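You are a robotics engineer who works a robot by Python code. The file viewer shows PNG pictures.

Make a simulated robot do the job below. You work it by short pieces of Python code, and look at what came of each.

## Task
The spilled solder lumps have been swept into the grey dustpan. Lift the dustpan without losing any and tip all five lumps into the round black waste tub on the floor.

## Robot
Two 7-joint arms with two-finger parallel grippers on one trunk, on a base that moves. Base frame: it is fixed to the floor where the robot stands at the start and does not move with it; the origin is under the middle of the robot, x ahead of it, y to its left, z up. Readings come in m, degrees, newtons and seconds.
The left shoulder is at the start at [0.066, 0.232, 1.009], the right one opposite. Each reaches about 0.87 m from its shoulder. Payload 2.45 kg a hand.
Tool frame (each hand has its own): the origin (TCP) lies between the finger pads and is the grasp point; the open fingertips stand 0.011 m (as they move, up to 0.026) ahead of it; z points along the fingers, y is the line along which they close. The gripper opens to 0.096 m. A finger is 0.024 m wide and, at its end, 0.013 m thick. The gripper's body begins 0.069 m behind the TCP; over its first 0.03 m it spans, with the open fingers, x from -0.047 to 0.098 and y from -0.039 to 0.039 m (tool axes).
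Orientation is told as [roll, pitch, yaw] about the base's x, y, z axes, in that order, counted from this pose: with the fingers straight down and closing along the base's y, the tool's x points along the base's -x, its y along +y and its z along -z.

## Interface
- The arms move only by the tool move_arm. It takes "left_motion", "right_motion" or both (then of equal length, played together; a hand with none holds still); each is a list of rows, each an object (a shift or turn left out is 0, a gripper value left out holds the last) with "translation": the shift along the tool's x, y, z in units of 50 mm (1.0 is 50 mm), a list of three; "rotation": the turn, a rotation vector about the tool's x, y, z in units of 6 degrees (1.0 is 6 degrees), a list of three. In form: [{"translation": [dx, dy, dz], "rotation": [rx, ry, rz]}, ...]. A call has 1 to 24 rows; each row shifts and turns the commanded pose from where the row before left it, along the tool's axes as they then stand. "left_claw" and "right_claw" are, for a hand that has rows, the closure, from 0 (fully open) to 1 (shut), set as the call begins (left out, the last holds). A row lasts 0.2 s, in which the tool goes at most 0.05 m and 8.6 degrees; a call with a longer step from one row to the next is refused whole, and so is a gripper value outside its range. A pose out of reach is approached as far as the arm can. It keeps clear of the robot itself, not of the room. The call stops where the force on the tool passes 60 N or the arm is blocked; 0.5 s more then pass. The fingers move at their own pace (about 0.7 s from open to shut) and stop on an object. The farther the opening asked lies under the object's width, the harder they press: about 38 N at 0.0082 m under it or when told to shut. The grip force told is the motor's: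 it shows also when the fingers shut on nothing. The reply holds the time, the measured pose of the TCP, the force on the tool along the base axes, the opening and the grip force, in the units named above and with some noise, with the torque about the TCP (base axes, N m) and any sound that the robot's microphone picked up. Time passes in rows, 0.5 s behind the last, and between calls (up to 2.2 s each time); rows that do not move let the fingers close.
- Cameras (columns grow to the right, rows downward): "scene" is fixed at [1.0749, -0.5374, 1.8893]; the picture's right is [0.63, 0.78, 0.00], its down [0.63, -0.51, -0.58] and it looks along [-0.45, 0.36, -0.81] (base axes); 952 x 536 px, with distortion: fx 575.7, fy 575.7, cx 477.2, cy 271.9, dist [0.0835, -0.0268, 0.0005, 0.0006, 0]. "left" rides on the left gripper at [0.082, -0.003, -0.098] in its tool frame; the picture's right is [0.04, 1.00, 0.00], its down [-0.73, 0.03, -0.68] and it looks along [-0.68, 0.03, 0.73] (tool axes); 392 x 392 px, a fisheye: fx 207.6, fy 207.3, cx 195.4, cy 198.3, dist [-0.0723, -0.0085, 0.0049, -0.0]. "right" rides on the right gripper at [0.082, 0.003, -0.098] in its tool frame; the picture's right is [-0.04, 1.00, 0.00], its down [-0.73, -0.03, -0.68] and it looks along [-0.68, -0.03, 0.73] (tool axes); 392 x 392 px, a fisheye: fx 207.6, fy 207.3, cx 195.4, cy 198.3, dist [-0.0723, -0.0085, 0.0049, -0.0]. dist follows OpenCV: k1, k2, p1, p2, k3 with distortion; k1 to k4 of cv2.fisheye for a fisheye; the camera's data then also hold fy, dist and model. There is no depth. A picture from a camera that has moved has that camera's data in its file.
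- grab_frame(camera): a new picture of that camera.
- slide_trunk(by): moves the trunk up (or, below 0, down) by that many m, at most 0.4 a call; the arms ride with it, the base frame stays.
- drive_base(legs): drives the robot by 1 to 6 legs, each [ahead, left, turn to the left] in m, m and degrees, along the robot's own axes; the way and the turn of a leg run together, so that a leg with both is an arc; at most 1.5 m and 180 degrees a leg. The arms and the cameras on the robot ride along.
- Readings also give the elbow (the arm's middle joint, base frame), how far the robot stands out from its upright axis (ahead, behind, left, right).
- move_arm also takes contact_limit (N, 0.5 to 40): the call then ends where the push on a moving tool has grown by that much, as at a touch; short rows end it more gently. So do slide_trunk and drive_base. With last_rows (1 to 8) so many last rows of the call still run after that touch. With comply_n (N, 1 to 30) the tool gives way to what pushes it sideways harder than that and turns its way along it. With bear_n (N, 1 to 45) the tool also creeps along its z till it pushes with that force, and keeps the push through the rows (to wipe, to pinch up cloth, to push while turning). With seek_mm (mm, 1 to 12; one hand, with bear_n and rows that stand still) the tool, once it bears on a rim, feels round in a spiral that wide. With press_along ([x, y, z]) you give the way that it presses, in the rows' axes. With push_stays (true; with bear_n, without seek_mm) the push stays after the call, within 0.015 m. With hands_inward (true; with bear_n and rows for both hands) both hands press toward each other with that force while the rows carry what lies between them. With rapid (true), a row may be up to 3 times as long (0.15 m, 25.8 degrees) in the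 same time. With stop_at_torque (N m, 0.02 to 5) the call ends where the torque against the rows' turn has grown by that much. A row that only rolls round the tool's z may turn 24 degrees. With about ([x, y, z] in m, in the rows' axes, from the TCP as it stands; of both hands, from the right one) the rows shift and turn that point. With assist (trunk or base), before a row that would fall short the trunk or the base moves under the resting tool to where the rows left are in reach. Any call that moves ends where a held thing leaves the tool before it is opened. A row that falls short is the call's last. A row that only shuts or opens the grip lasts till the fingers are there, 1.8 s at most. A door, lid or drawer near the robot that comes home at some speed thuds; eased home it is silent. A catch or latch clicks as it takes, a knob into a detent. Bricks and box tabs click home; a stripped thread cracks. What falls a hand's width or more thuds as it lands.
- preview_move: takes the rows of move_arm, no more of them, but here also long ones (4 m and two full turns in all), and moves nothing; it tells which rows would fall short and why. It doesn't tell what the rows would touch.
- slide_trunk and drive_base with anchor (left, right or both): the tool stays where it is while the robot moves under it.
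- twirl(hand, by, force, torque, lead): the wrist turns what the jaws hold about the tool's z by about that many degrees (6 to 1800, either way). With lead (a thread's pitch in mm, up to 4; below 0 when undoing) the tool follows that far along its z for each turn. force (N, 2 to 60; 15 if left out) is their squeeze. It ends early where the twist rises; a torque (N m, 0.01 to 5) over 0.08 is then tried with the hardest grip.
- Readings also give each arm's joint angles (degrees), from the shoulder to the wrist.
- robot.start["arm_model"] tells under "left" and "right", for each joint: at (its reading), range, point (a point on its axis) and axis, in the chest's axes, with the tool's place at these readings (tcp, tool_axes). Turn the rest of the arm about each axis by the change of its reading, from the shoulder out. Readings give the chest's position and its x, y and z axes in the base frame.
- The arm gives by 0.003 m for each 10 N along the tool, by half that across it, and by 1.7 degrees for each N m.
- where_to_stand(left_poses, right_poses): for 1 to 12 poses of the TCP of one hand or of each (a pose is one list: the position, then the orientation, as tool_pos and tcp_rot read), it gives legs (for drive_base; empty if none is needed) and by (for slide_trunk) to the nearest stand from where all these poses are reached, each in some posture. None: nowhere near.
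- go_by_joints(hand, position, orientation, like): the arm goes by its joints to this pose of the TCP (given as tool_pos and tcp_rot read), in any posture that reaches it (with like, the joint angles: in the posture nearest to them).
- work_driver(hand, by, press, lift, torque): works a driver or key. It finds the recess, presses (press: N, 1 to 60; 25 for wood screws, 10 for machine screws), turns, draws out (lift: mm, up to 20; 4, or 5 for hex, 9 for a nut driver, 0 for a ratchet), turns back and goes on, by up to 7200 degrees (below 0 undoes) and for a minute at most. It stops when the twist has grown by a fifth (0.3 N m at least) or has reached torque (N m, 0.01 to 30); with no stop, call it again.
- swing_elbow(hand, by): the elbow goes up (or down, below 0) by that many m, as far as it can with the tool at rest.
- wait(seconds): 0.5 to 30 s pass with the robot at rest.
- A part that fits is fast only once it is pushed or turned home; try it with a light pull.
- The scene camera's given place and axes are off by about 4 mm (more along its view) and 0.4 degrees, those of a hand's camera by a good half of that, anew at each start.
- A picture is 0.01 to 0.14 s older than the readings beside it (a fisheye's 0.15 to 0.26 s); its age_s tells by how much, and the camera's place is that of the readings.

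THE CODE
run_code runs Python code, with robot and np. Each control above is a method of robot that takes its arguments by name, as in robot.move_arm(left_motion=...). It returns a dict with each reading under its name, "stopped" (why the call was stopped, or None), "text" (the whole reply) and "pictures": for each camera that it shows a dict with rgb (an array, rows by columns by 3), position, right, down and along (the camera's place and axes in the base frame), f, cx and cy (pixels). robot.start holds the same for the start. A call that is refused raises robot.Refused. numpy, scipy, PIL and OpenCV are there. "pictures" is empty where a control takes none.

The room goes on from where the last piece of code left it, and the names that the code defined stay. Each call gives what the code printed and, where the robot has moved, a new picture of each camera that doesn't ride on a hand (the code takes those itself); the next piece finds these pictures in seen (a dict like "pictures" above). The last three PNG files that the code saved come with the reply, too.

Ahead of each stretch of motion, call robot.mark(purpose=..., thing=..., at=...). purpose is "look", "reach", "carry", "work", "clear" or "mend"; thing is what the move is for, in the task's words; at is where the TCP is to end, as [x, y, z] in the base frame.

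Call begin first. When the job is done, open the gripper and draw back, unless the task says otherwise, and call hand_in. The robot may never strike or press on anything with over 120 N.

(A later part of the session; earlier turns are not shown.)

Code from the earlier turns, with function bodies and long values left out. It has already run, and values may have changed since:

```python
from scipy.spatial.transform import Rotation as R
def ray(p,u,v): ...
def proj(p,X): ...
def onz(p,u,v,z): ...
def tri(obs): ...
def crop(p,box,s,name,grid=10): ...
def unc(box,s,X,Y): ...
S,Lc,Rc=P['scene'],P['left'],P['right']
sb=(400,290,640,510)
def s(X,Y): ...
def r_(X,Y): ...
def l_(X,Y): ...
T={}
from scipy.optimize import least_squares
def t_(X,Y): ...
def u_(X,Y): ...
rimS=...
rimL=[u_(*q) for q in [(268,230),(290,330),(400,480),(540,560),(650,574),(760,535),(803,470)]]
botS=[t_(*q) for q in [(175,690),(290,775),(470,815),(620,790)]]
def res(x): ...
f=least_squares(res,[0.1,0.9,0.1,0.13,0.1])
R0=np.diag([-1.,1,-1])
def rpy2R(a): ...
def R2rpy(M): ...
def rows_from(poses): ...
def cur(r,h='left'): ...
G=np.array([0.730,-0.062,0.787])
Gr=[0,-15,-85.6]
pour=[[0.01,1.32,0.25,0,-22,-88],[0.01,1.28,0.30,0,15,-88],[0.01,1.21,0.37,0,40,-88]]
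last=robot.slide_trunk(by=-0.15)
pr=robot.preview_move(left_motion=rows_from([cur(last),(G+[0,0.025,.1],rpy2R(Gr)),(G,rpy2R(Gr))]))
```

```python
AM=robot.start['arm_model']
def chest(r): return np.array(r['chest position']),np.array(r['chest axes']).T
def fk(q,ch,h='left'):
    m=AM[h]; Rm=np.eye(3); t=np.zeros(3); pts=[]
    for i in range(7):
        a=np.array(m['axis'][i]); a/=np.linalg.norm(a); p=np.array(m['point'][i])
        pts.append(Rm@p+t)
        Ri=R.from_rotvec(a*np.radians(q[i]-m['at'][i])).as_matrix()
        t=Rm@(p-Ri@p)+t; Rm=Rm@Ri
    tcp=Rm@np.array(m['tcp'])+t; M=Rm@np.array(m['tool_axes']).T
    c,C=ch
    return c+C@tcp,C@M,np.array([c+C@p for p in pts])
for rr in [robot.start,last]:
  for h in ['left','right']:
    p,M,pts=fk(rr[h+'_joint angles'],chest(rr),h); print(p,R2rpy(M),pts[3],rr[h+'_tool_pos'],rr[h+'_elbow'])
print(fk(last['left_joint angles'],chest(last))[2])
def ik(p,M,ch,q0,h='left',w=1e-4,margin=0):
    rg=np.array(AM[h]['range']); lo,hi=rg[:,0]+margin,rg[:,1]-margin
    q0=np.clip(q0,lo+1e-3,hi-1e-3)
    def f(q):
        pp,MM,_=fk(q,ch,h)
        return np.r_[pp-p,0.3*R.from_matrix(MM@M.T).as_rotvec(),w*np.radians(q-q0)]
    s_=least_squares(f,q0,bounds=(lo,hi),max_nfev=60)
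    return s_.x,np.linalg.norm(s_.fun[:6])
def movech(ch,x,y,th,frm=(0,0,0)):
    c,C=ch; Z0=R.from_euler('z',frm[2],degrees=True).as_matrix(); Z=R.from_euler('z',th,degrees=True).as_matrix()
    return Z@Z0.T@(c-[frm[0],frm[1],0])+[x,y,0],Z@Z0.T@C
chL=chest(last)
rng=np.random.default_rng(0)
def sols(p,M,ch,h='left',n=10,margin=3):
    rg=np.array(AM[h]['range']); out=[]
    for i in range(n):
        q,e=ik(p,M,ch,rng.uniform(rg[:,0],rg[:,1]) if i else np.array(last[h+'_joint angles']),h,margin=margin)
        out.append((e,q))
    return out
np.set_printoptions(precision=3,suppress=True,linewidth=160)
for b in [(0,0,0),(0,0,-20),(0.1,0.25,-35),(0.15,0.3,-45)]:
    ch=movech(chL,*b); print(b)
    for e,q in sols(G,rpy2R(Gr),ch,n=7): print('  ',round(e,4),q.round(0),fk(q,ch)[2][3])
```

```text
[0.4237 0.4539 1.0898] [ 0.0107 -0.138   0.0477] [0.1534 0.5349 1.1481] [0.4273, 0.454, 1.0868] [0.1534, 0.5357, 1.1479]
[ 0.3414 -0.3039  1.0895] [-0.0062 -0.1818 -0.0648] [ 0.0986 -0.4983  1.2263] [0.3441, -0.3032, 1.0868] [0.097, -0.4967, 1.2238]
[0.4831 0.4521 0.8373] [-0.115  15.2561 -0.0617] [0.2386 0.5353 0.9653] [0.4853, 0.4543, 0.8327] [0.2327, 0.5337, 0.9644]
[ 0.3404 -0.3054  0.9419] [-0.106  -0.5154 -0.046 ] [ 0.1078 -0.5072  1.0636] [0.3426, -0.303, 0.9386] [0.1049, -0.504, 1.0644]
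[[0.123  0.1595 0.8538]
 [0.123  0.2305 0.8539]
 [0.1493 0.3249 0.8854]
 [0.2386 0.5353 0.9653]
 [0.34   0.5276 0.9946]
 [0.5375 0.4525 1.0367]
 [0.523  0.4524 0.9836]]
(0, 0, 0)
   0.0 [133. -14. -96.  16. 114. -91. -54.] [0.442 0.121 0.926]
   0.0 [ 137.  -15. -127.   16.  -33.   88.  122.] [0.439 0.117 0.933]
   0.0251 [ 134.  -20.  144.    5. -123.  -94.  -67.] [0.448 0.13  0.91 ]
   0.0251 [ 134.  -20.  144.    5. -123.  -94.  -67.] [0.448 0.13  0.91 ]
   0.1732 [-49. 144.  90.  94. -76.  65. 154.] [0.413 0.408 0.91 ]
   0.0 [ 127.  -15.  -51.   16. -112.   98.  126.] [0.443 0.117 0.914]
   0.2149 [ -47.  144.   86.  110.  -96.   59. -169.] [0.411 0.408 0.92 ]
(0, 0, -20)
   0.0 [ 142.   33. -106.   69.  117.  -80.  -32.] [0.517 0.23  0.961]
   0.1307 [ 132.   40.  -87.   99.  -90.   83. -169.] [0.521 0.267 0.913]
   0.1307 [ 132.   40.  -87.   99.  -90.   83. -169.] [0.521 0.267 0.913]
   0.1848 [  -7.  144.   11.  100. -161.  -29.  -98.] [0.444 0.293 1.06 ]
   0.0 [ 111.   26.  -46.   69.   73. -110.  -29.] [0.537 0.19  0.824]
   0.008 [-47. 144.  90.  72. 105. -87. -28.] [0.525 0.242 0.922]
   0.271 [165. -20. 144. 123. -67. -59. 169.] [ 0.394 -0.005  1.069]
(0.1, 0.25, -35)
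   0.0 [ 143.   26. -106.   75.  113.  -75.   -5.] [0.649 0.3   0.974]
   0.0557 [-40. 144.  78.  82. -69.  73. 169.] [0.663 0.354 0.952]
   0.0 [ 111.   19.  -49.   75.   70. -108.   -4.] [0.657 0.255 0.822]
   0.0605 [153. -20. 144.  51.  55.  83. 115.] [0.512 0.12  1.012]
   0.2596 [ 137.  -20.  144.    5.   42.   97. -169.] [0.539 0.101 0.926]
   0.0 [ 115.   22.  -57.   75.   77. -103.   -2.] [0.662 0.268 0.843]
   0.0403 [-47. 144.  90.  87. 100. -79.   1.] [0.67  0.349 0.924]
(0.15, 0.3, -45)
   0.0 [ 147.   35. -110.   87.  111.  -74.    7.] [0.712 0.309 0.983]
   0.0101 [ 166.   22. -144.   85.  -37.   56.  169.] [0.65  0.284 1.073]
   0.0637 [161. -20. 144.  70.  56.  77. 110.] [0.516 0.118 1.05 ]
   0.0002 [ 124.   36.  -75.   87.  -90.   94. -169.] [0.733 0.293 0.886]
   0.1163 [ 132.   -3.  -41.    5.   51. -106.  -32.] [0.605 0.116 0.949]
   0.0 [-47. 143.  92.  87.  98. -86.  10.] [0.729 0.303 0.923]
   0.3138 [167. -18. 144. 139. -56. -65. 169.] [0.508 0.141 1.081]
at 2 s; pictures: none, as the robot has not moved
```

```python
from scipy.spatial.transform import Slerp
def interp(a,b,n):
    sl=Slerp([0,1],R.from_matrix([a[1],b[1]]))
    return [(a[0]+(b[0]-a[0])*t,sl(t).as_matrix()) for t in np.linspace(0,1,n+1)[1:]]
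def track(poses,ch,q,show=1):
    for i,(p,M) in enumerate(poses):
        q,e=ik(p,M,ch,np.array(q,float),w=1e-3,margin=4)
        if i%show==show-1: print('  ',p,R2rpy(M).round(0),round(e,4),q.round(0),'elb',fk(q,ch)[2][3])
    return q
ch1=movech(chL,0.01,0.06,-20)
MG=rpy2R(Gr)
pre=(G-0.09*MG[:,2],MG)
mid=(np.array([0.62,0.18,0.94]),rpy2R([0,0,-55]))
p0,M0,_=fk(last['left_joint angles'],ch1)
print(p0,R2rpy(M0))
q=track(interp((p0,M0),mid,4)+interp(mid,pre,4)+interp(pre,(G,MG),2),ch1,last['left_joint angles'],2)
print('lift')
up=(G+[-0.02,0,0.12],rpy2R([0,-23,-85.6]))
q=track(interp((G,MG),up,2),ch1,q,2)
def pourpose(lip,yaw,phi,d=0.254,h=0.042,t0=-15):
    Z=R.from_euler('xyz',[0,phi,yaw],degrees=True).as_matrix()
    return np.array(lip)+Z@np.array([-d,0,h]),rpy2R([0,t0+phi,yaw])
pu,Mu,_=fk(q,chL)
print('robot frame',pu,R2rpy(Mu))
for rel,yw in [((0.63,0.0),-66),((0.65,0.15),-55),((0.62,0.33),-45)]:
    print(rel,yw)
    a=np.array([np.cos(np.radians(yw)),np.sin(np.radians(yw)),0])
    lip=np.array([rel[0],rel[1],0.15])-0.05*a
    qq=track(interp((pu,Mu),pourpose(lip+[0,0,.08],yw,-8),9),chL,q,3)
    qq=track([pourpose(lip,yw,ph) for ph in [0,10,20,30,40,50,60,70]],chL,qq,1)
```

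```text
[0.619 0.32  0.837] [ -0.115  15.256 -20.062]
   [0.619 0.25  0.889] [ -1.   8. -38.] 0.0176 [ 166.   60. -114.   94.  116. -111.   15.] elb [0.436 0.453 0.985]
   [0.62 0.18 0.94] [  0.   0. -55.] 0.0021 [ 166.   52. -106.   90.  118. -111.    4.] elb [0.448 0.415 1.017]
   [0.674 0.071 0.907] [ -1.  -7. -70.] 0.0 [ 156.   40. -103.   79.  117.  -99.  -10.] elb [0.49  0.342 1.013]
   [ 0.728 -0.039  0.874] [  0. -15. -86.] 0.0 [145.  25. -99.  59. 117. -91. -31.] elb [0.521 0.245 0.989]
   [ 0.73  -0.062  0.787] [  0. -15. -86.] 0.0 [ 139.   26. -101.   65.  114.  -81.  -28.] elb [0.534 0.243 0.953]
lift
   [ 0.71  -0.062  0.907] [ -0. -23. -86.] 0.0 [147.  27. -95.  62. 119. -86. -27.] elb [0.518 0.256 0.996]
robot frame [0.7   0.125 0.907] [  0.  -23.  -65.6]
(0.63, 0.0) -66
   [0.635 0.177 0.683] [  0. -23. -66.] 0.0 [ 132.   48. -104.   98.  105.  -62.  -20.] elb [0.369 0.466 0.902]
   [0.57  0.229 0.46 ] [  0. -23. -66.] 0.0 [ 112.   55. -115.  101.   88.  -39.  -22.] elb [0.341 0.494 0.812]
   [0.505 0.281 0.236] [  0. -23. -66.] 0.0 [  81.   46. -111.   73.   99.  -18.  -50.] elb [0.318 0.459 0.685]
   [0.506 0.278 0.192] [ -0. -15. -66.] 0.0 [  80.   37. -116.   63.   93.  -21.  -40.] elb [0.339 0.416 0.66 ]
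   [0.511 0.268 0.235] [  0.  -5. -66.] 0.0 [  89.   37. -120.   74.   74.  -34.  -15.] elb [0.364 0.418 0.694]
   [0.518 0.251 0.276] [  0.   5. -66.] 0.0 [  96.   34. -122.   79.   72.  -48.   -7.] elb [0.391 0.4   0.718]
   [0.529 0.227 0.313] [  0.  15. -66.] 0.0 [ 100.   27. -123.   79.   76.  -62.   -4.] elb [0.417 0.365 0.734]
   [0.542 0.199 0.345] [  0.  25. -66.] 0.0 [ 103.   19. -122.   73.   81.  -75.   -3.] elb [0.437 0.315 0.74 ]
   [0.556 0.165 0.372] [  0.  35. -66.] 0.0 [ 102.    8. -122.   61.   86.  -87.   -6.] elb [0.446 0.252 0.736]
   [0.573 0.128 0.391] [ -0.  45. -66.] 0.0 [  98.   -6. -123.   38.   88.  -98.  -15.] elb [0.432 0.167 0.715]
   [0.59  0.089 0.403] [ -0.  55. -66.] 0.0285 [  88.  -19.  -92.   13.   48. -109.  -29.] elb [0.391 0.09  0.689]
(0.65, 0.15) -55
   [0.624 0.217 0.683] [  0. -23. -62.] 0.0 [ 133.   54. -105.  101.  104.  -63.  -19.] elb [0.343 0.492 0.899]
   [0.549 0.309 0.46 ] [  0. -23. -59.] 0.0 [ 113.   66. -117.  103.   90.  -37.  -25.] elb [0.286 0.532 0.82 ]
   [0.474 0.402 0.236] [  0. -23. -55.] 0.0 [ 71.  58. -99.  70. 118. -19. -71.] elb [0.257 0.504 0.693]
   [0.476 0.399 0.192] [  0. -15. -55.] 0.0 [  74.   48. -108.   60.  111.  -19.  -59.] elb [0.289 0.468 0.668]
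   [0.482 0.39  0.235] [ -0.  -5. -55.] 0.0 [  84.   51. -115.   73.   81.  -30.  -24.] elb [0.311 0.479 0.706]
   [0.493 0.375 0.276] [  0.   5. -55.] 0.0 [  92.   49. -117.   79.   74.  -45.  -12.] elb [0.334 0.472 0.728]
   [0.507 0.354 0.313] [  0.  15. -55.] 0.0 [  98.   44. -119.   81.   75.  -60.   -7.] elb [0.365 0.449 0.741]
   [0.525 0.328 0.345] [  0.  25. -55.] 0.0 [ 101.   36. -119.   77.   79.  -73.   -5.] elb [0.397 0.41  0.747]
   [0.546 0.298 0.372] [  0.  35. -55.] 0.0 [ 102.   26. -119.   67.   83.  -85.   -7.] elb [0.424 0.356 0.744]
   [0.569 0.265 0.391] [  0.  45. -55.] 0.0 [ 101.   13. -120.   50.   86.  -96.  -12.] elb [0.44  0.283 0.729]
   [0.594 0.23  0.403] [  0.  55. -55.] 0.0083 [  92.   -8. -125.   11.   86. -104.  -31.] elb [0.414 0.159 0.684]
(0.62, 0.33) -45
   [0.601 0.266 0.683] [  0. -23. -59.] 0.0 [ 135.   63. -106.  106.  103.  -64.  -19.] elb [0.302 0.522 0.893]
   [0.502 0.406 0.46 ] [  0. -23. -52.] 0.0 [ 114.   80. -120.  104.   95.  -36.  -35.] elb [0.207 0.564 0.831]
   [0.403 0.547 0.236] [ -0. -23. -45.] 0.0 [  56.   65.  -88.   57.  154.  -27. -107.] elb [0.2   0.529 0.699]
   [0.405 0.545 0.192] [  0. -15. -45.] 0.0 [ 61.  56. -97.  47. 148. -25. -97.] elb [0.232 0.499 0.667]
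   [0.413 0.537 0.235] [  0.  -5. -45.] 0.0 [  85.   60. -127.   65.  121.  -19.  -58.] elb [0.271 0.516 0.73 ]
   [0.426 0.524 0.276] [  0.   5. -45.] 0.0 [ 101.   58. -141.   74.   97.  -28.  -27.] elb [0.303 0.512 0.77 ]
   [0.444 0.506 0.313] [  0.  15. -45.] 0.0 [ 109.   55. -143.   79.   89.  -42.  -15.] elb [0.328 0.5   0.79 ]
   [0.466 0.484 0.345] [  0.  25. -45.] 0.0 [ 112.   48. -143.   78.   91.  -56.  -11.] elb [0.361 0.474 0.799]
   [0.492 0.458 0.372] [  0.  35. -45.] 0.0 [ 113.   39. -143.   72.   96.  -69.  -11.] elb [0.396 0.433 0.797]
   [0.521 0.429 0.391] [  0.  45. -45.] 0.0 [ 110.   29. -141.   61.  101.  -81.  -14.] elb [0.424 0.381 0.779]
   [0.551 0.399 0.403] [  0.  55. -45.] 0.0 [ 103.   17. -141.   39.  104.  -94.  -22.] elb [0.436 0.31  0.735]
at 2 s; pictures: none, as the robot has not moved
```

```python
from scipy.interpolate import PchipInterpolator, CubicSpline
def smooth(way,n,ease=0.25):
    # way: list of (pos, rpy); smooth path with trapezoid speed
    W=np.array([np.r_[p,a] for p,a in way],float)
    d=np.maximum(np.linalg.norm(np.diff(W[:,:3],axis=0),axis=1)/0.05,np.linalg.norm(np.diff(W[:,3:],axis=0),axis=1)/8.6)
    u=np.r_[0,np.cumsum(d)]/d.sum()
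    sp=PchipInterpolator(u,W)
    t=(np.arange(n)+.5)/n; v=np.minimum(1,np.minimum(t,1-t)/ease); s_=np.r_[0,np.cumsum(v)]/v.sum()
    return [(w[:3],rpy2R(w[3:])) for w in sp(np.clip(s_,0,1))]
def mx(rows): return max(np.linalg.norm(r['translation']) for r in rows)*.05,max(np.linalg.norm(r['rotation']) for r in rows)*6
def brief(r):
    for k in ['stopped','clock','left_tool_pos','left_tcp_rot','left_force','left_ft_torque','left_finger_gap','left_gripper_force','left_joint angles','left_elbow','robot x, y, heading','chest position']: print(k,r.get(k))
    print([l for l in r['text'].split('\n') if l.split(':')[0] not in robot.start])
def here(r): return (np.array(r['left_tool_pos']),np.array(r['left_tcp_rot']))
robot.mark(purpose='reach',thing='grey dustpan',at=G.tolist())
last=robot.drive_base(legs=[[0,0.06,-20]])
brief(last)
rows=rows_from(smooth([here(last),([0.655,0.18,0.925],[0,-2,-55]),(pre[0],Gr)],14))
print(mx(rows)); print(robot.preview_move(left_motion=rows)['text'])
```

```text
stopped None
clock 4.5
left_tool_pos [0.6221, 0.3207, 0.8323]
left_tcp_rot [-0.1, 15.6, -20.0]
left_force [0.2, 0.0, -0.4]
left_ft_torque [0.02, 0.01, -0.02]
left_finger_gap 0.0961
left_gripper_force 0.0
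left_joint angles [170.0, 66.5, -125.5, 91.4, 114.6, -115.4, 22.7]
left_elbow [0.4161, 0.4864, 0.9628]
robot x, y, heading [0.0127, 0.0583, -20.1]
chest position [0.1127, 0.0222, 0.8611]
[]
(np.float64(0.047708946054624474), np.float64(7.793090501544667))
every row is in reach
at 4 s; pictures: scene
```

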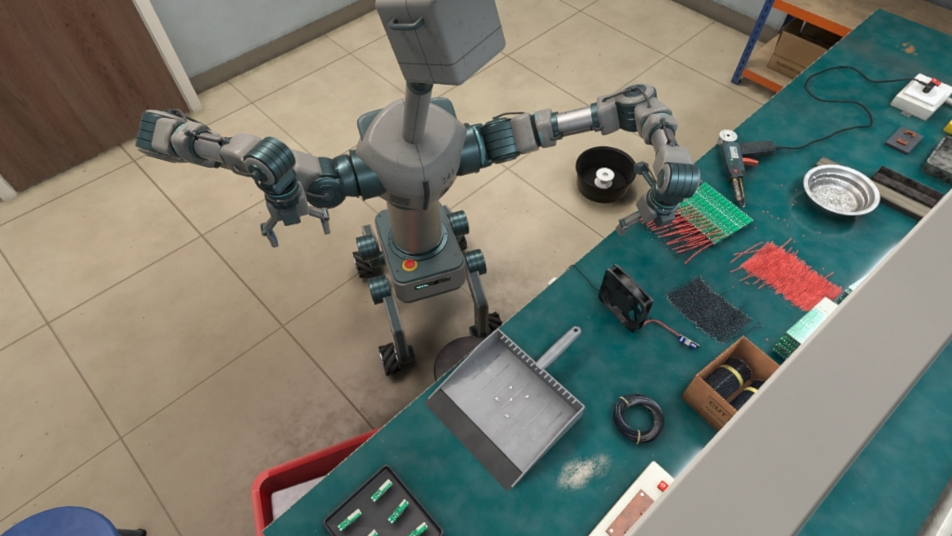

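```python
L1=robot.grab_frame(camera='left')['pictures']['left']
last=robot.move_arm(left_motion=rows,left_claw=0.3)
brief(last)
g=robot.grab_frame(camera='left'); L2=g['pictures']['left']
print(L2['position'],L2['age_s'])
crop(L1,(0,0,392,392),3,'a.png',20)
crop(L2,(0,0,392,392),3,'b.png',20)
```

```text
stopped None
clock 8.4
left_tool_pos [0.7277, -0.0372, 0.8762]
left_tcp_rot [0.1, -14.8, -85.6]
left_force [-1.7, 0.3, -0.4]
left_ft_torque [-0.02, 0.02, 0.0]
left_finger_gap 0.0668
left_gripper_force 0.1
left_joint angles [145.5, 25.4, -97.1, 59.5, 115.3, -92.0, -29.6]
left_elbow [0.5212, 0.2506, 0.9908]
robot x, y, heading [0.0127, 0.0583, -20.1]
chest position [0.1135, 0.0217, 0.8586]
["left joints allow a turn about the tool's z of: [140.0, -220.0]"]
[0.716 0.066 0.951] 0.195
at 8 s; pictures: scene, a.png, b.png
```

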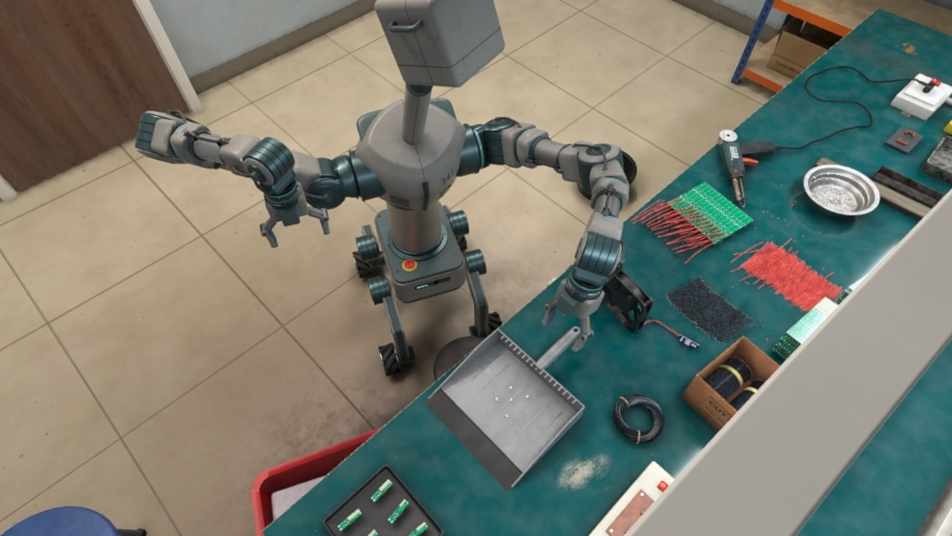

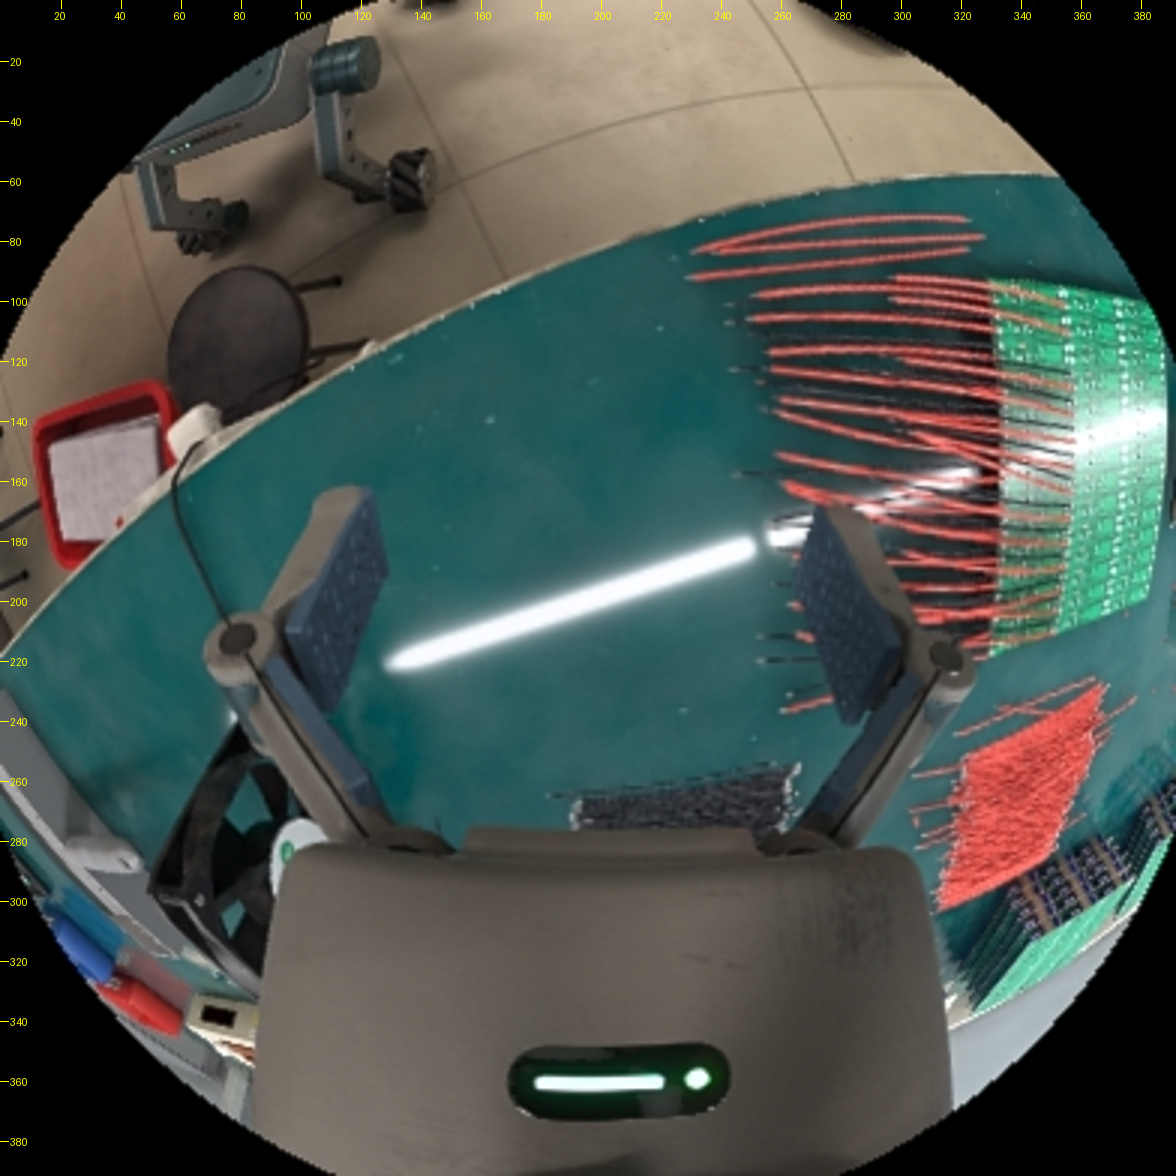

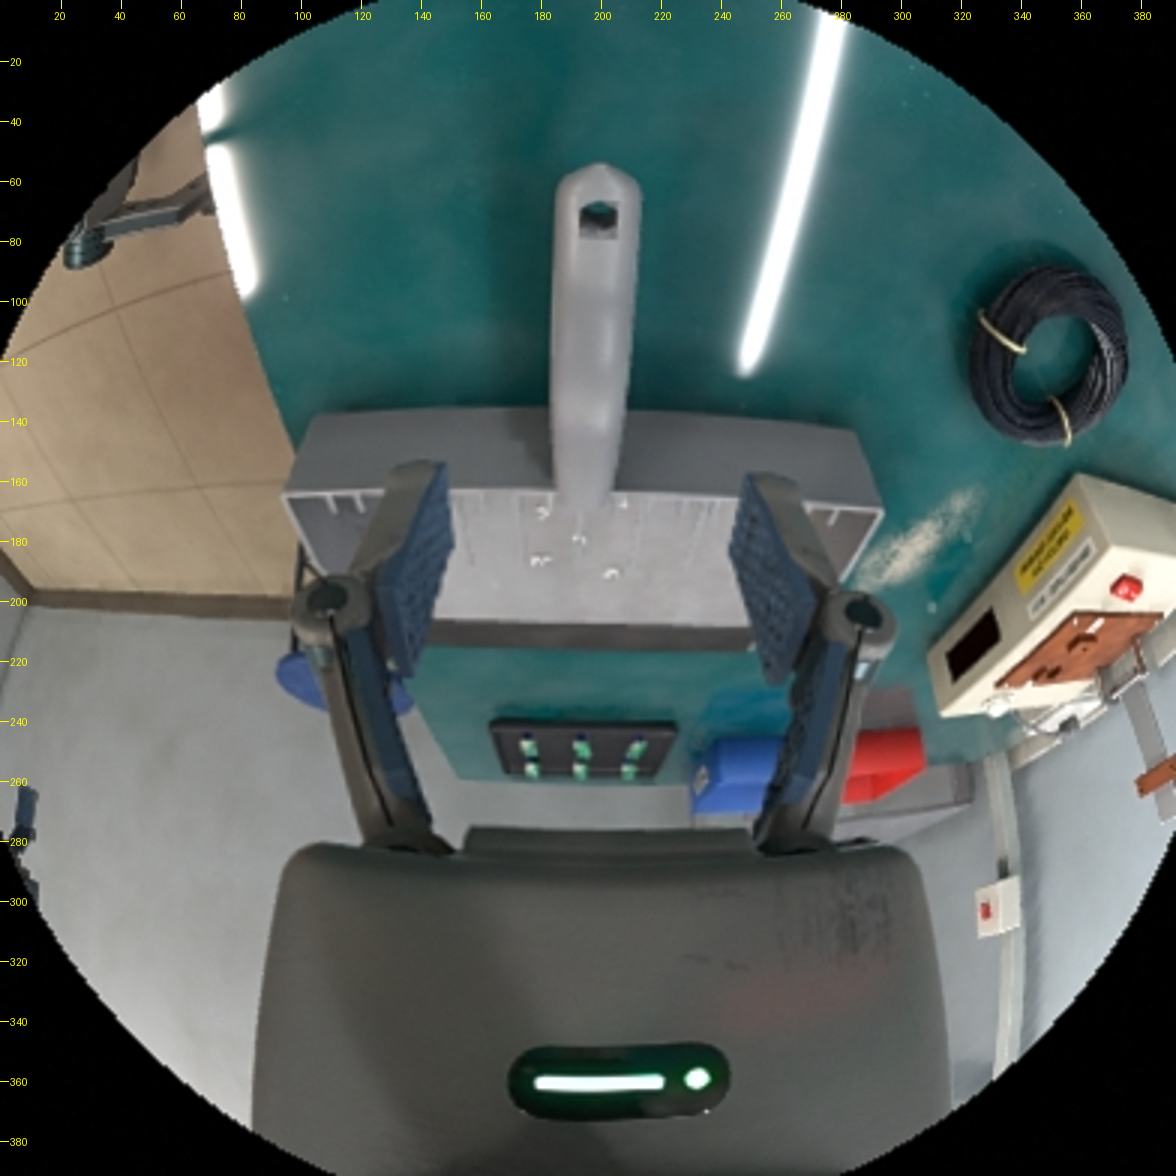

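```python
np.set_printoptions(precision=4,suppress=True,linewidth=160)
def m_(X,Y): return (L2,)+unc((0,0),3,X,Y)
add={'back_far_top':m_(883,511),'back_near_top':m_(283,494),'hole':m_(598,220),'hroot':m_(584,492),
'l1':m_(540,561),'l2':m_(543,513),'l3':m_(579,540),'l4':m_(623,504),'l5':m_(612,574)}
for k,v in add.items():
    X,e=tri(pts[k]+[v]); print(k,X,e, 'scene+L2',tri([pts[k][0],v])[0]); T[k]=X
for z in [0.745,0.75]:
    print(z,onz(*m_(316,415),z),onz(*m_(855,432),z),onz(*m_(450,647),z),onz(*m_(740,652),z))
for z in [0.795,0.80,0.805]:
    print(z,onz(*m_(283,494),z),onz(*m_(883,511),z))
for (a,b,y,z) in [(556,641,200,.803),(552,635,300,.797),(551,627,390,.793),(553,618,470,.79)]:
    A,B=onz(*m_(a,y),z),onz(*m_(b,y),z); print((A+B)/2,np.linalg.norm(A-B))
crop(L2,(160,40,240,200),7,'a.png',10)
crop(L1,(0,250,70,320),14,'b.png',10)
Rr=robot.grab_frame(camera='right')['pictures']['right']
crop(Rr,(196,150,392,330),6,'c.png',10)
```

```text
Traceback (most recent call last):
  File "code11", line 7, in <module>
    X,e=tri(pts[k]+[v]); print(k,X,e, 'scene+L2',tri([pts[k][0],v])[0]); T[k]=X
            ~~~^^^
IndexError: only integers, slices (`:`), ellipsis (`...`), numpy.newaxis (`None`) and integer or boolean arrays are valid indices
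at 8 s; pictures: none, as the robot has not moved
```

```python
OB={
'back_far_top':[s(922,583),r_(815,803),l_(487,730)],
'back_near_top':[s(492,198),l_(212,228)],
'hole':[s(878,201),l_(530,512)],
'hroot':[s(700,382),r_(845,587),l_(350,502)],
'l1':[s(485,545),r_(525,478)],
'l2':[s(554,487),r_(642,465)],
'l3':[s(555,547),r_(580,515)],
'l4':[s(636,531),r_(675,540)],
'l5':[s(534,628),r_(487,562)],
}
for k,v in add.items():
    X,e=tri(OB[k]+[v]); print(k,X,e, 'scene+L2',tri([OB[k][0],v])[0]); T[k]=X
for z in [0.745,0.75]:
    print(z,onz(*m_(316,415),z),onz(*m_(855,432),z),onz(*m_(450,647),z),onz(*m_(740,652),z))
for z in [0.795,0.80,0.805]:
    print(z,onz(*m_(283,494),z),onz(*m_(883,511),z))
for (a,b,y,z) in [(556,641,200,.803),(552,635,300,.797),(551,627,390,.793),(553,618,470,.79)]:
    A,B=onz(*m_(a,y),z),onz(*m_(b,y),z); print((A+B)/2,np.linalg.norm(A-B))
crop(L2,(160,40,240,200),7,'a.png',10)
crop(L1,(0,250,70,320),14,'b.png',10)
Rr=robot.grab_frame(camera='right')['pictures']['right']
crop(Rr,(196,150,392,330),6,'c.png',10)
```

```text
back_far_top [ 0.854  -0.0926  0.7957] [0.005, 0.0021, 0.0047, 0.0027] scene+L2 [ 0.8563 -0.0913  0.7988]
back_near_top [ 0.6128 -0.111   0.7955] [0.0043, 0.0041, 0.0031] scene+L2 [ 0.6165 -0.1099  0.8   ]
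hole [0.724  0.0113 0.8065] [0.0043, 0.0037, 0.0029] scene+L2 [0.7261 0.0115 0.8124]
hroot [ 0.7349 -0.1039  0.7943] [0.0068, 0.0041, 0.0029, 0.0022] scene+L2 [ 0.7361 -0.1     0.7994]
l1 [ 0.7222 -0.2043  0.756 ] [0.003, 0.0021, 0.0019] scene+L2 [ 0.7229 -0.203   0.7582]
l2 [ 0.7208 -0.166   0.7544] [0.0039, 0.0033, 0.0018] scene+L2 [ 0.7218 -0.1637  0.758 ]
l3 [ 0.741  -0.1837  0.7557] [0.0042, 0.0033, 0.0021] scene+L2 [ 0.7418 -0.1813  0.7588]
l4 [ 0.7572 -0.1518  0.7553] [0.0033, 0.0035, 0.0029] scene+L2 [ 0.7585 -0.1506  0.7594]
l5 [ 0.762  -0.2123  0.7553] [0.0035, 0.0027, 0.0019] scene+L2 [ 0.7627 -0.2106  0.7579]
0.745 [ 0.6102 -0.1173  0.745 ] [ 0.8601 -0.0972  0.745 ] [ 0.6614 -0.3376  0.745 ] [ 0.8731 -0.3179  0.745 ]
0.75 [ 0.6128 -0.1128  0.75  ] [ 0.8566 -0.0933  0.75  ] [ 0.6627 -0.3278  0.75  ] [ 0.8693 -0.3086  0.75  ]
0.795 [ 0.6111 -0.1164  0.795 ] [ 0.858  -0.0962  0.795 ]
0.8 [ 0.6145 -0.1105  0.8   ] [ 0.8534 -0.091   0.8   ]
0.805 [ 0.6179 -0.1047  0.805 ] [ 0.8489 -0.0858  0.805 ]
[0.7241 0.013  0.803 ] 0.02059586935331351
[ 0.7271 -0.0216  0.797 ] 0.02310327946472155
[ 0.7302 -0.0586  0.793 ] 0.024315122958753856
[ 0.7337 -0.0993  0.79  ] 0.0240189688102464
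at 8 s; pictures: a.png, b.png, c.png
```

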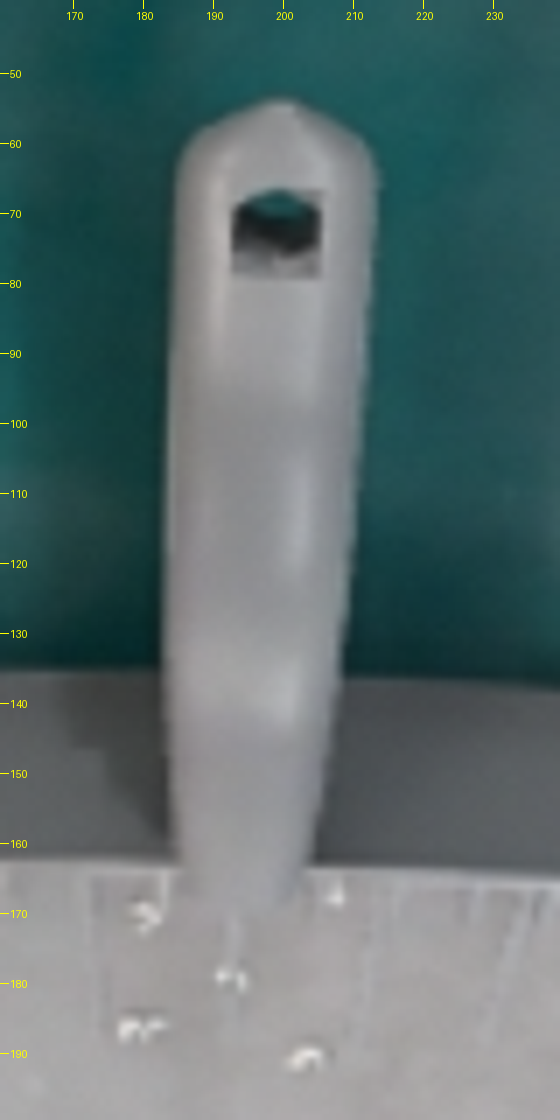

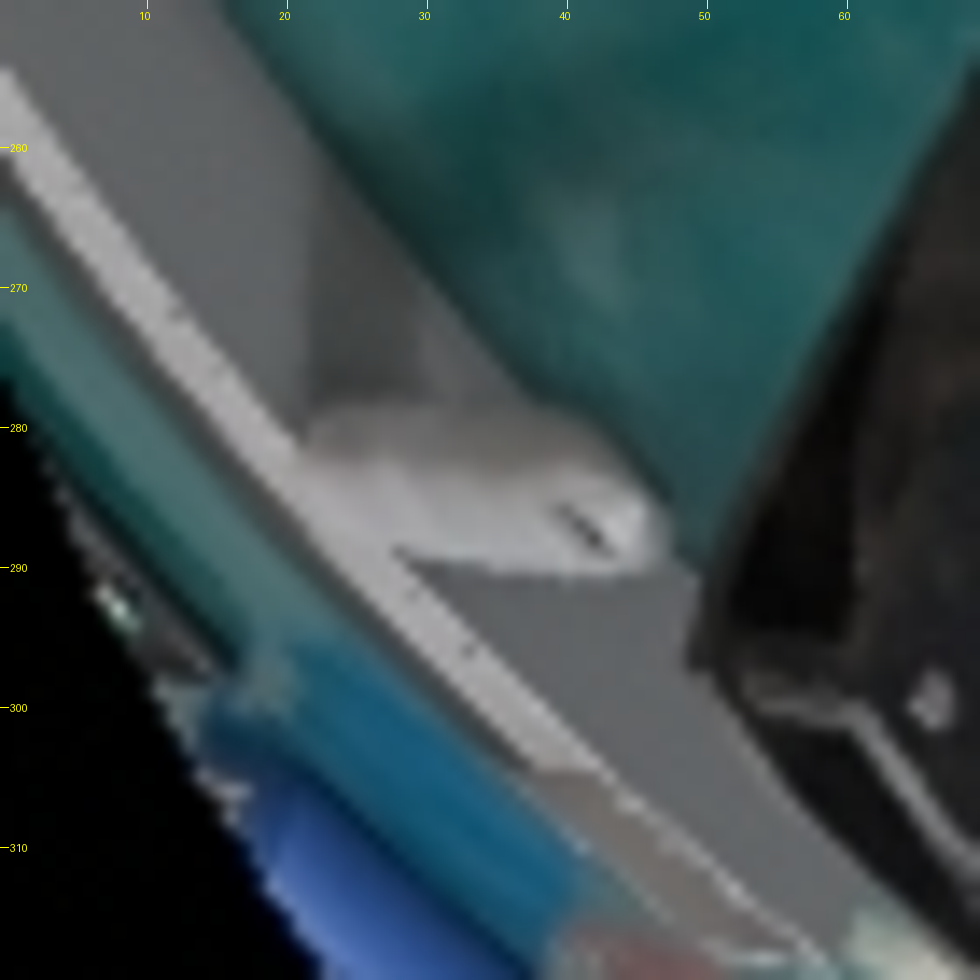

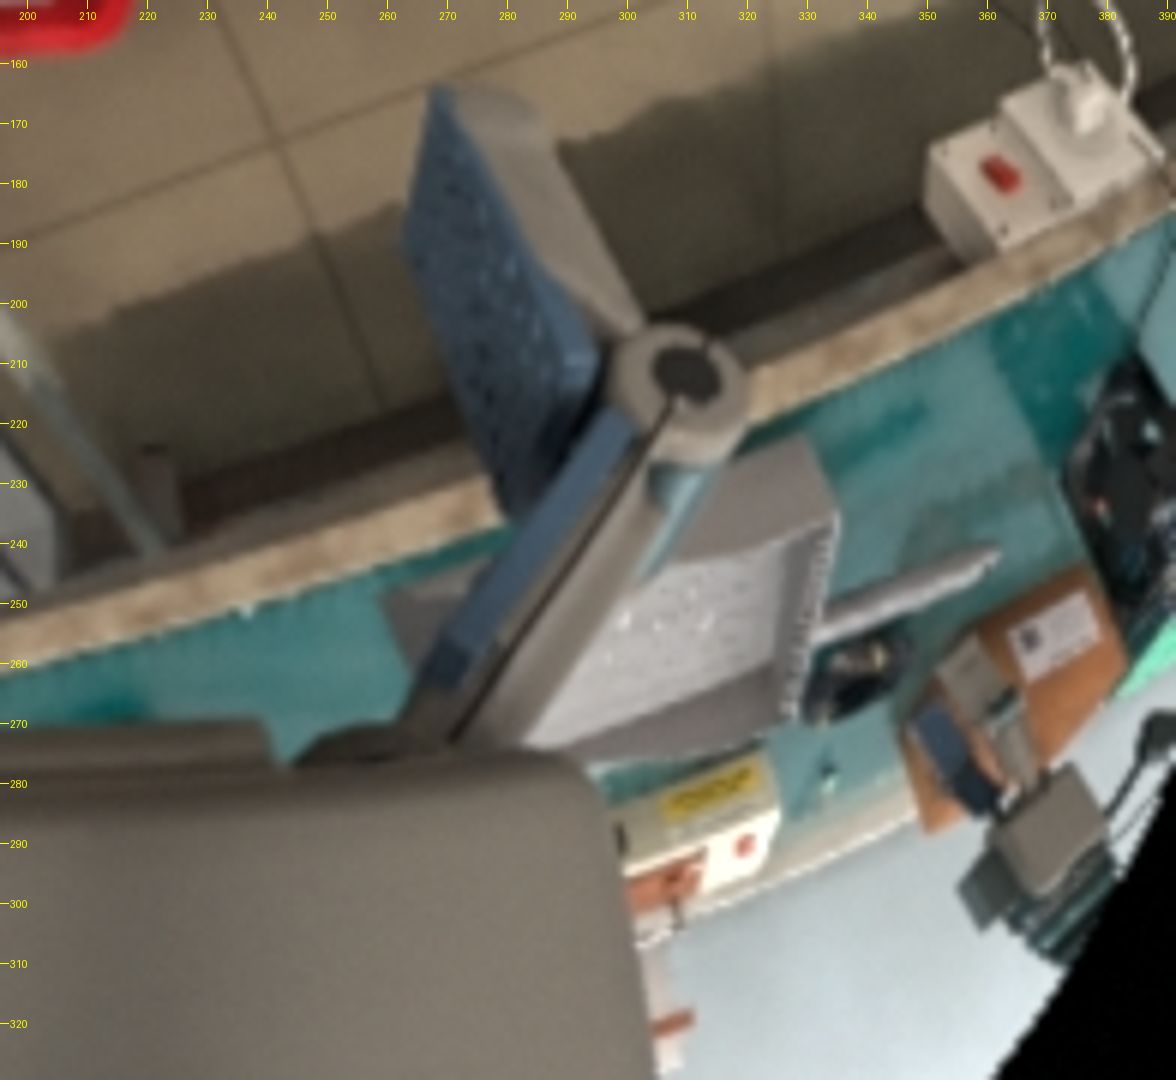

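```python
def k_(X,Y): return (Rr,)+unc((196,150),6,X,Y)
nrm=np.array([np.cos(np.radians(4.7)),np.sin(np.radians(4.7)),0]); p0=np.array([0.730,-0.0586,0.79])
def onpl(ob,off=0):
    o,d=ray(*ob); return o+d*((p0-o)@nrm+off)/(d@nrm)
for X,Y in [(825,598),(830,640),(827,619),(870,580),(880,622),(875,601),(920,565),(930,603),(925,584),(998,553)]: print(X,Y,onpl(k_(X,Y)))
print('hole L1+L2',tri([(L1,)+unc((0,250),14,583,530),m_(598,220)]))
print('corner',tri([k_(838,512),m_(283,494)]),tri([k_(800,722),m_(883,511)]),tri([k_(808,435),m_(316,415)]))
```

```text
825 598 [ 0.7328 -0.0921  0.7763]
830 640 [ 0.7332 -0.0978  0.8005]
827 619 [ 0.733  -0.0953  0.7883]
870 580 [ 0.7304 -0.0634  0.7781]
880 622 [ 0.7307 -0.0669  0.8037]
875 601 [ 0.7305 -0.0652  0.791 ]
920 565 [ 0.7278 -0.0314  0.7836]
930 603 [ 0.728  -0.0345  0.8071]
925 584 [ 0.7279 -0.033   0.7954]
998 553 [0.7237 0.0181 0.8   ]
hole L1+L2 (array([0.7238, 0.0084, 0.808 ]), [0.0008, 0.0008])
corner (array([ 0.6107, -0.1171,  0.7944]), [0.0, 0.0]) (array([ 0.8536, -0.0913,  0.798 ]), [0.0014, 0.0014]) (array([ 0.6128, -0.1135,  0.7497]), [0.0004, 0.0004])
at 8 s; pictures: none, as the robot has not moved
```

```python
G=np.array([0.7312,-0.069,0.788]); Gr=[0,-15,-85.4]
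robot.mark(purpose='reach',thing='grey dustpan',at=G.tolist())
rows=rows_from(smooth([here(last),(G,Gr)],6,0.4))
last=robot.move_arm(left_motion=rows)
brief(last)
L3=robot.grab_frame(camera='left')['pictures']['left']
crop(L3,(0,0,392,392),3,'a.png',20)
Rr2=robot.grab_frame(camera='right')['pictures']['right']
crop(Rr2,(196,150,392,330),6,'c.png',10)
```

```text
stopped None
clock 10.1
left_tool_pos [0.7315, -0.0686, 0.7877]
left_tcp_rot [0.0, -15.3, -85.5]
left_force [0.1, 0.6, -0.8]
left_ft_torque [0.01, 0.02, -0.01]
left_finger_gap 0.0668
left_gripper_force 0.0
left_joint angles [138.1, 24.8, -99.1, 64.3, 112.2, -82.1, -26.9]
left_elbow [0.5343, 0.239, 0.9498]
robot x, y, heading [0.0127, 0.0583, -20.1]
chest position [0.1138, 0.0204, 0.8605]
["left joints allow a turn about the tool's z of: [140.0, -210.0]"]
at 10 s; pictures: scene, a.png, c.png
```

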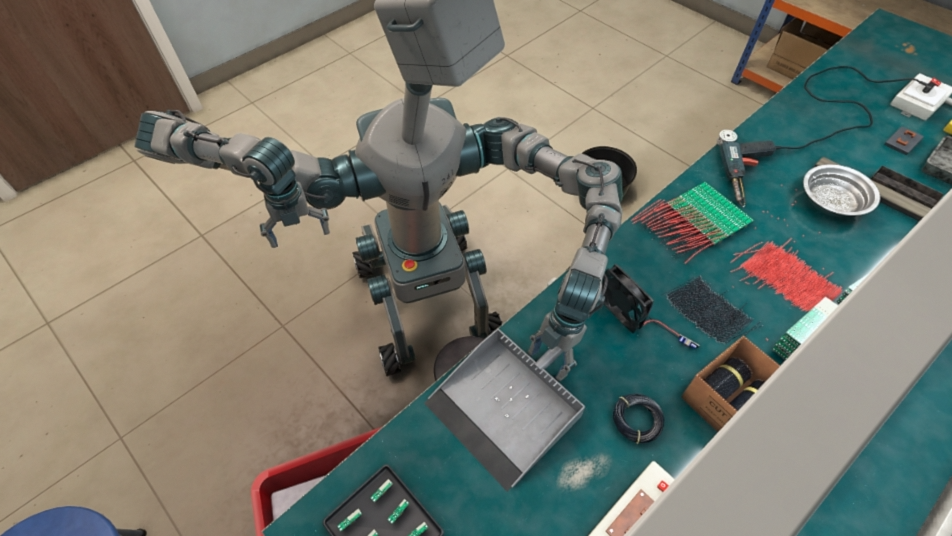

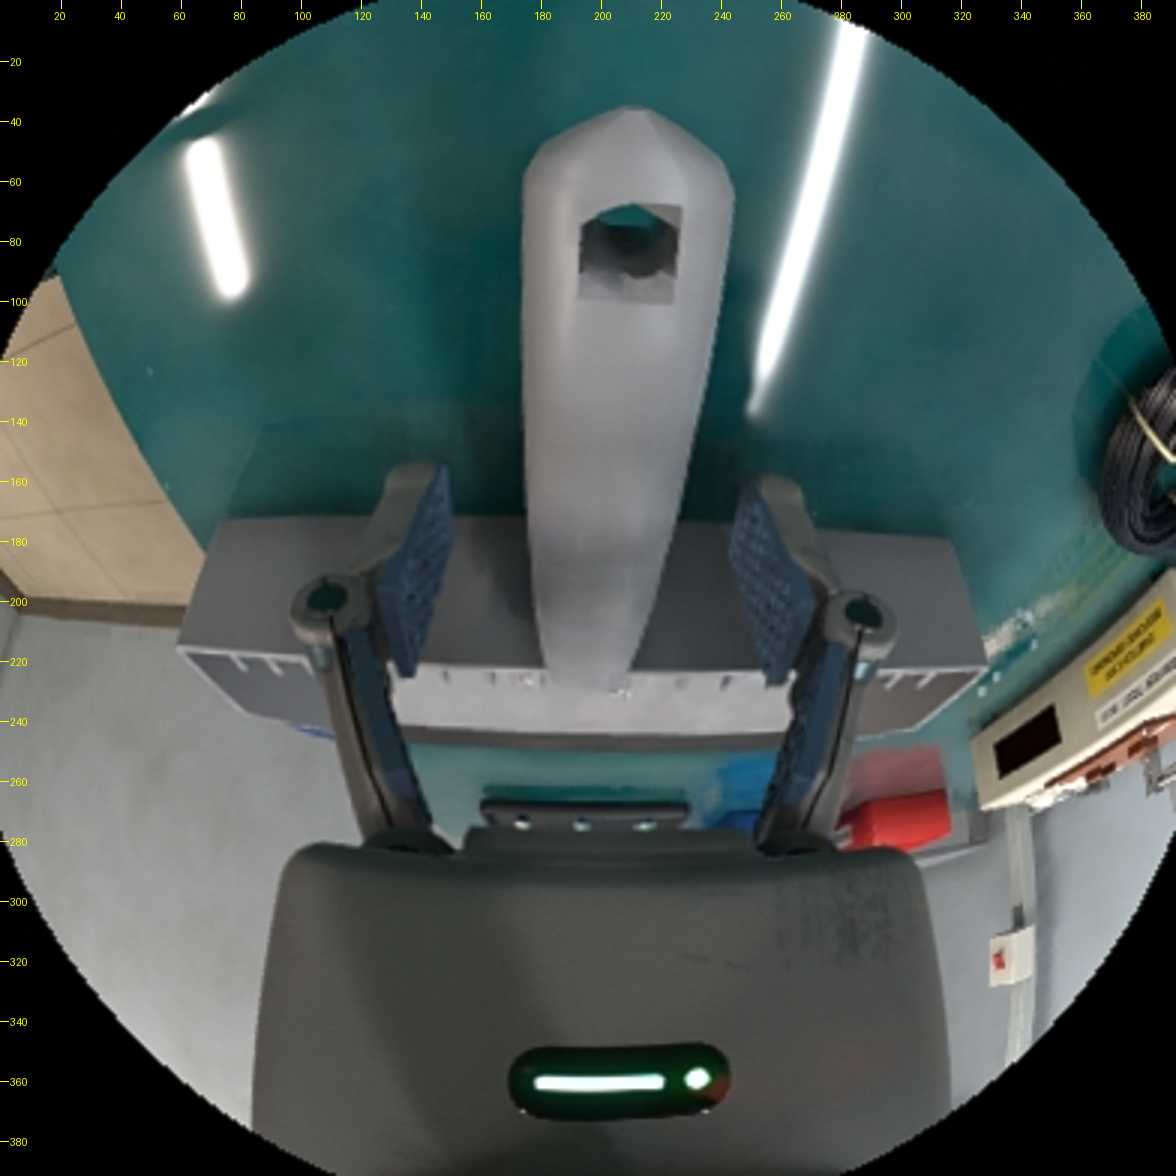

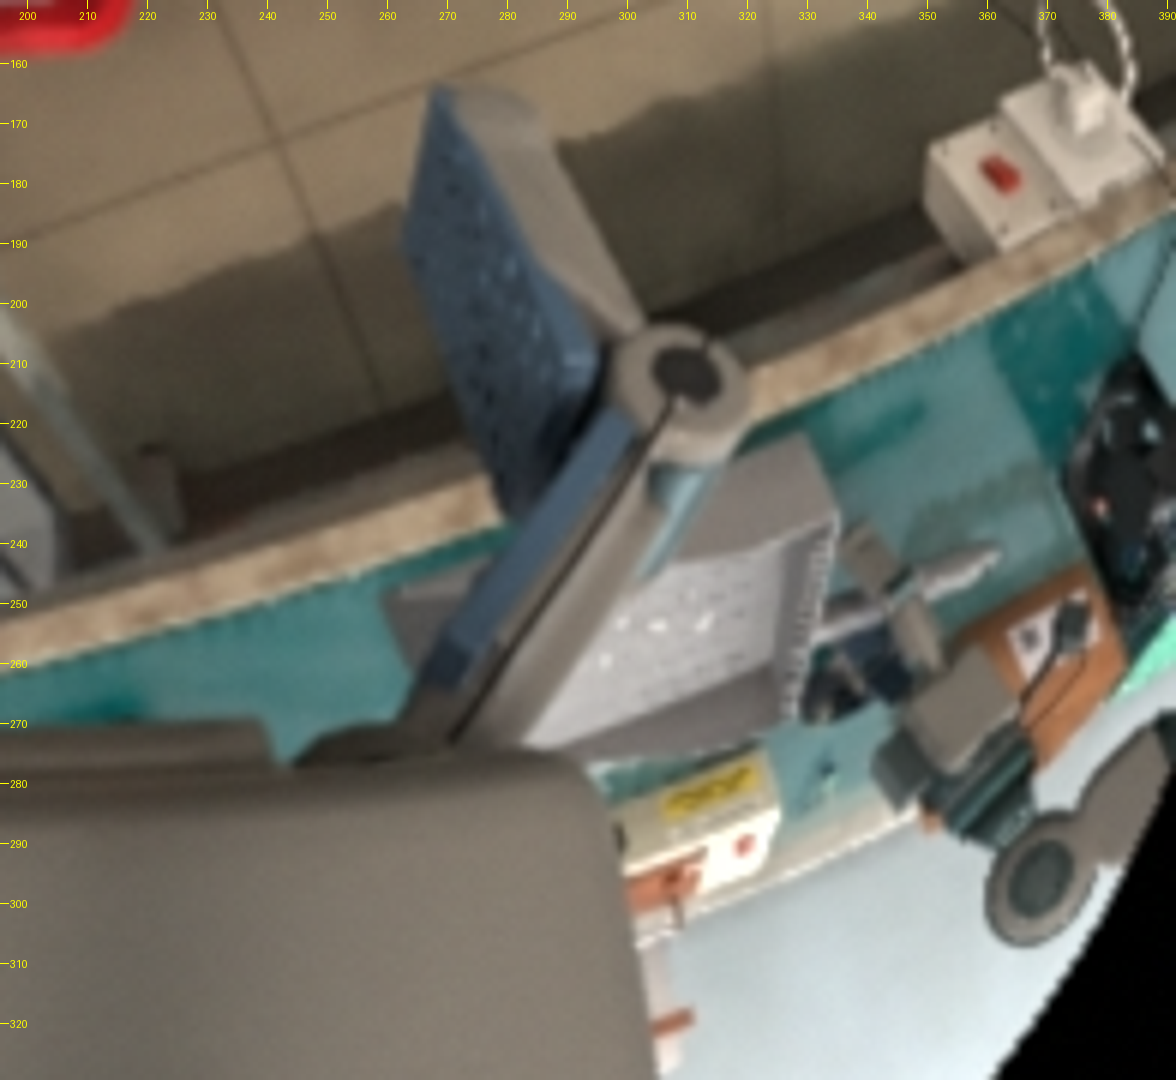

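```python
def n_(X,Y): return (L3,)+unc((0,0),3,X,Y)
print(tri([n_(629,255),m_(598,220)]),tri([n_(178,648),m_(283,494)]),tri([n_(988,667),m_(883,511)]))
Z={'translation':[0,0,0],'rotation':[0,0,0]}
last=robot.move_arm(left_motion=[Z],left_claw=1.0)
brief(last); grasp=last
L4=robot.grab_frame(camera='left')['pictures']['left']
crop(L4,(0,0,392,392),3,'a.png',20)
S4=robot.grab_frame(camera='scene')['pictures']['scene']
crop(S4,sb,5,'b.png',20)
```

```text
(array([0.7241, 0.0124, 0.8167]), [0.0002, 0.0002]) (array([ 0.612 , -0.1154,  0.7961]), [0.0003, 0.0003]) (array([ 0.8564, -0.0942,  0.7968]), [0.0001, 0.0001])
stopped None
clock 11.1
left_tool_pos [0.7319, -0.069, 0.7869]
left_tcp_rot [-0.1, -15.1, -85.6]
left_force [-0.3, 0.6, -0.6]
left_ft_torque [-0.06, 0.12, -0.01]
left_finger_gap 0.0211
left_gripper_force 37.7
left_joint angles [138.0, 24.7, -99.0, 64.1, 112.2, -82.4, -27.0]
left_elbow [0.5343, 0.2397, 0.9477]
robot x, y, heading [0.0127, 0.0583, -20.1]
chest position [0.114, 0.0203, 0.8604]
['left_mean force: [-0.18, -0.04, 0.2]', 'right_mean force: [-0.15, 0.0, 0.03]', "left joints allow a turn about the tool's z of: [140.0, -210.0]"]
at 11 s; pictures: scene, a.png, b.png
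```

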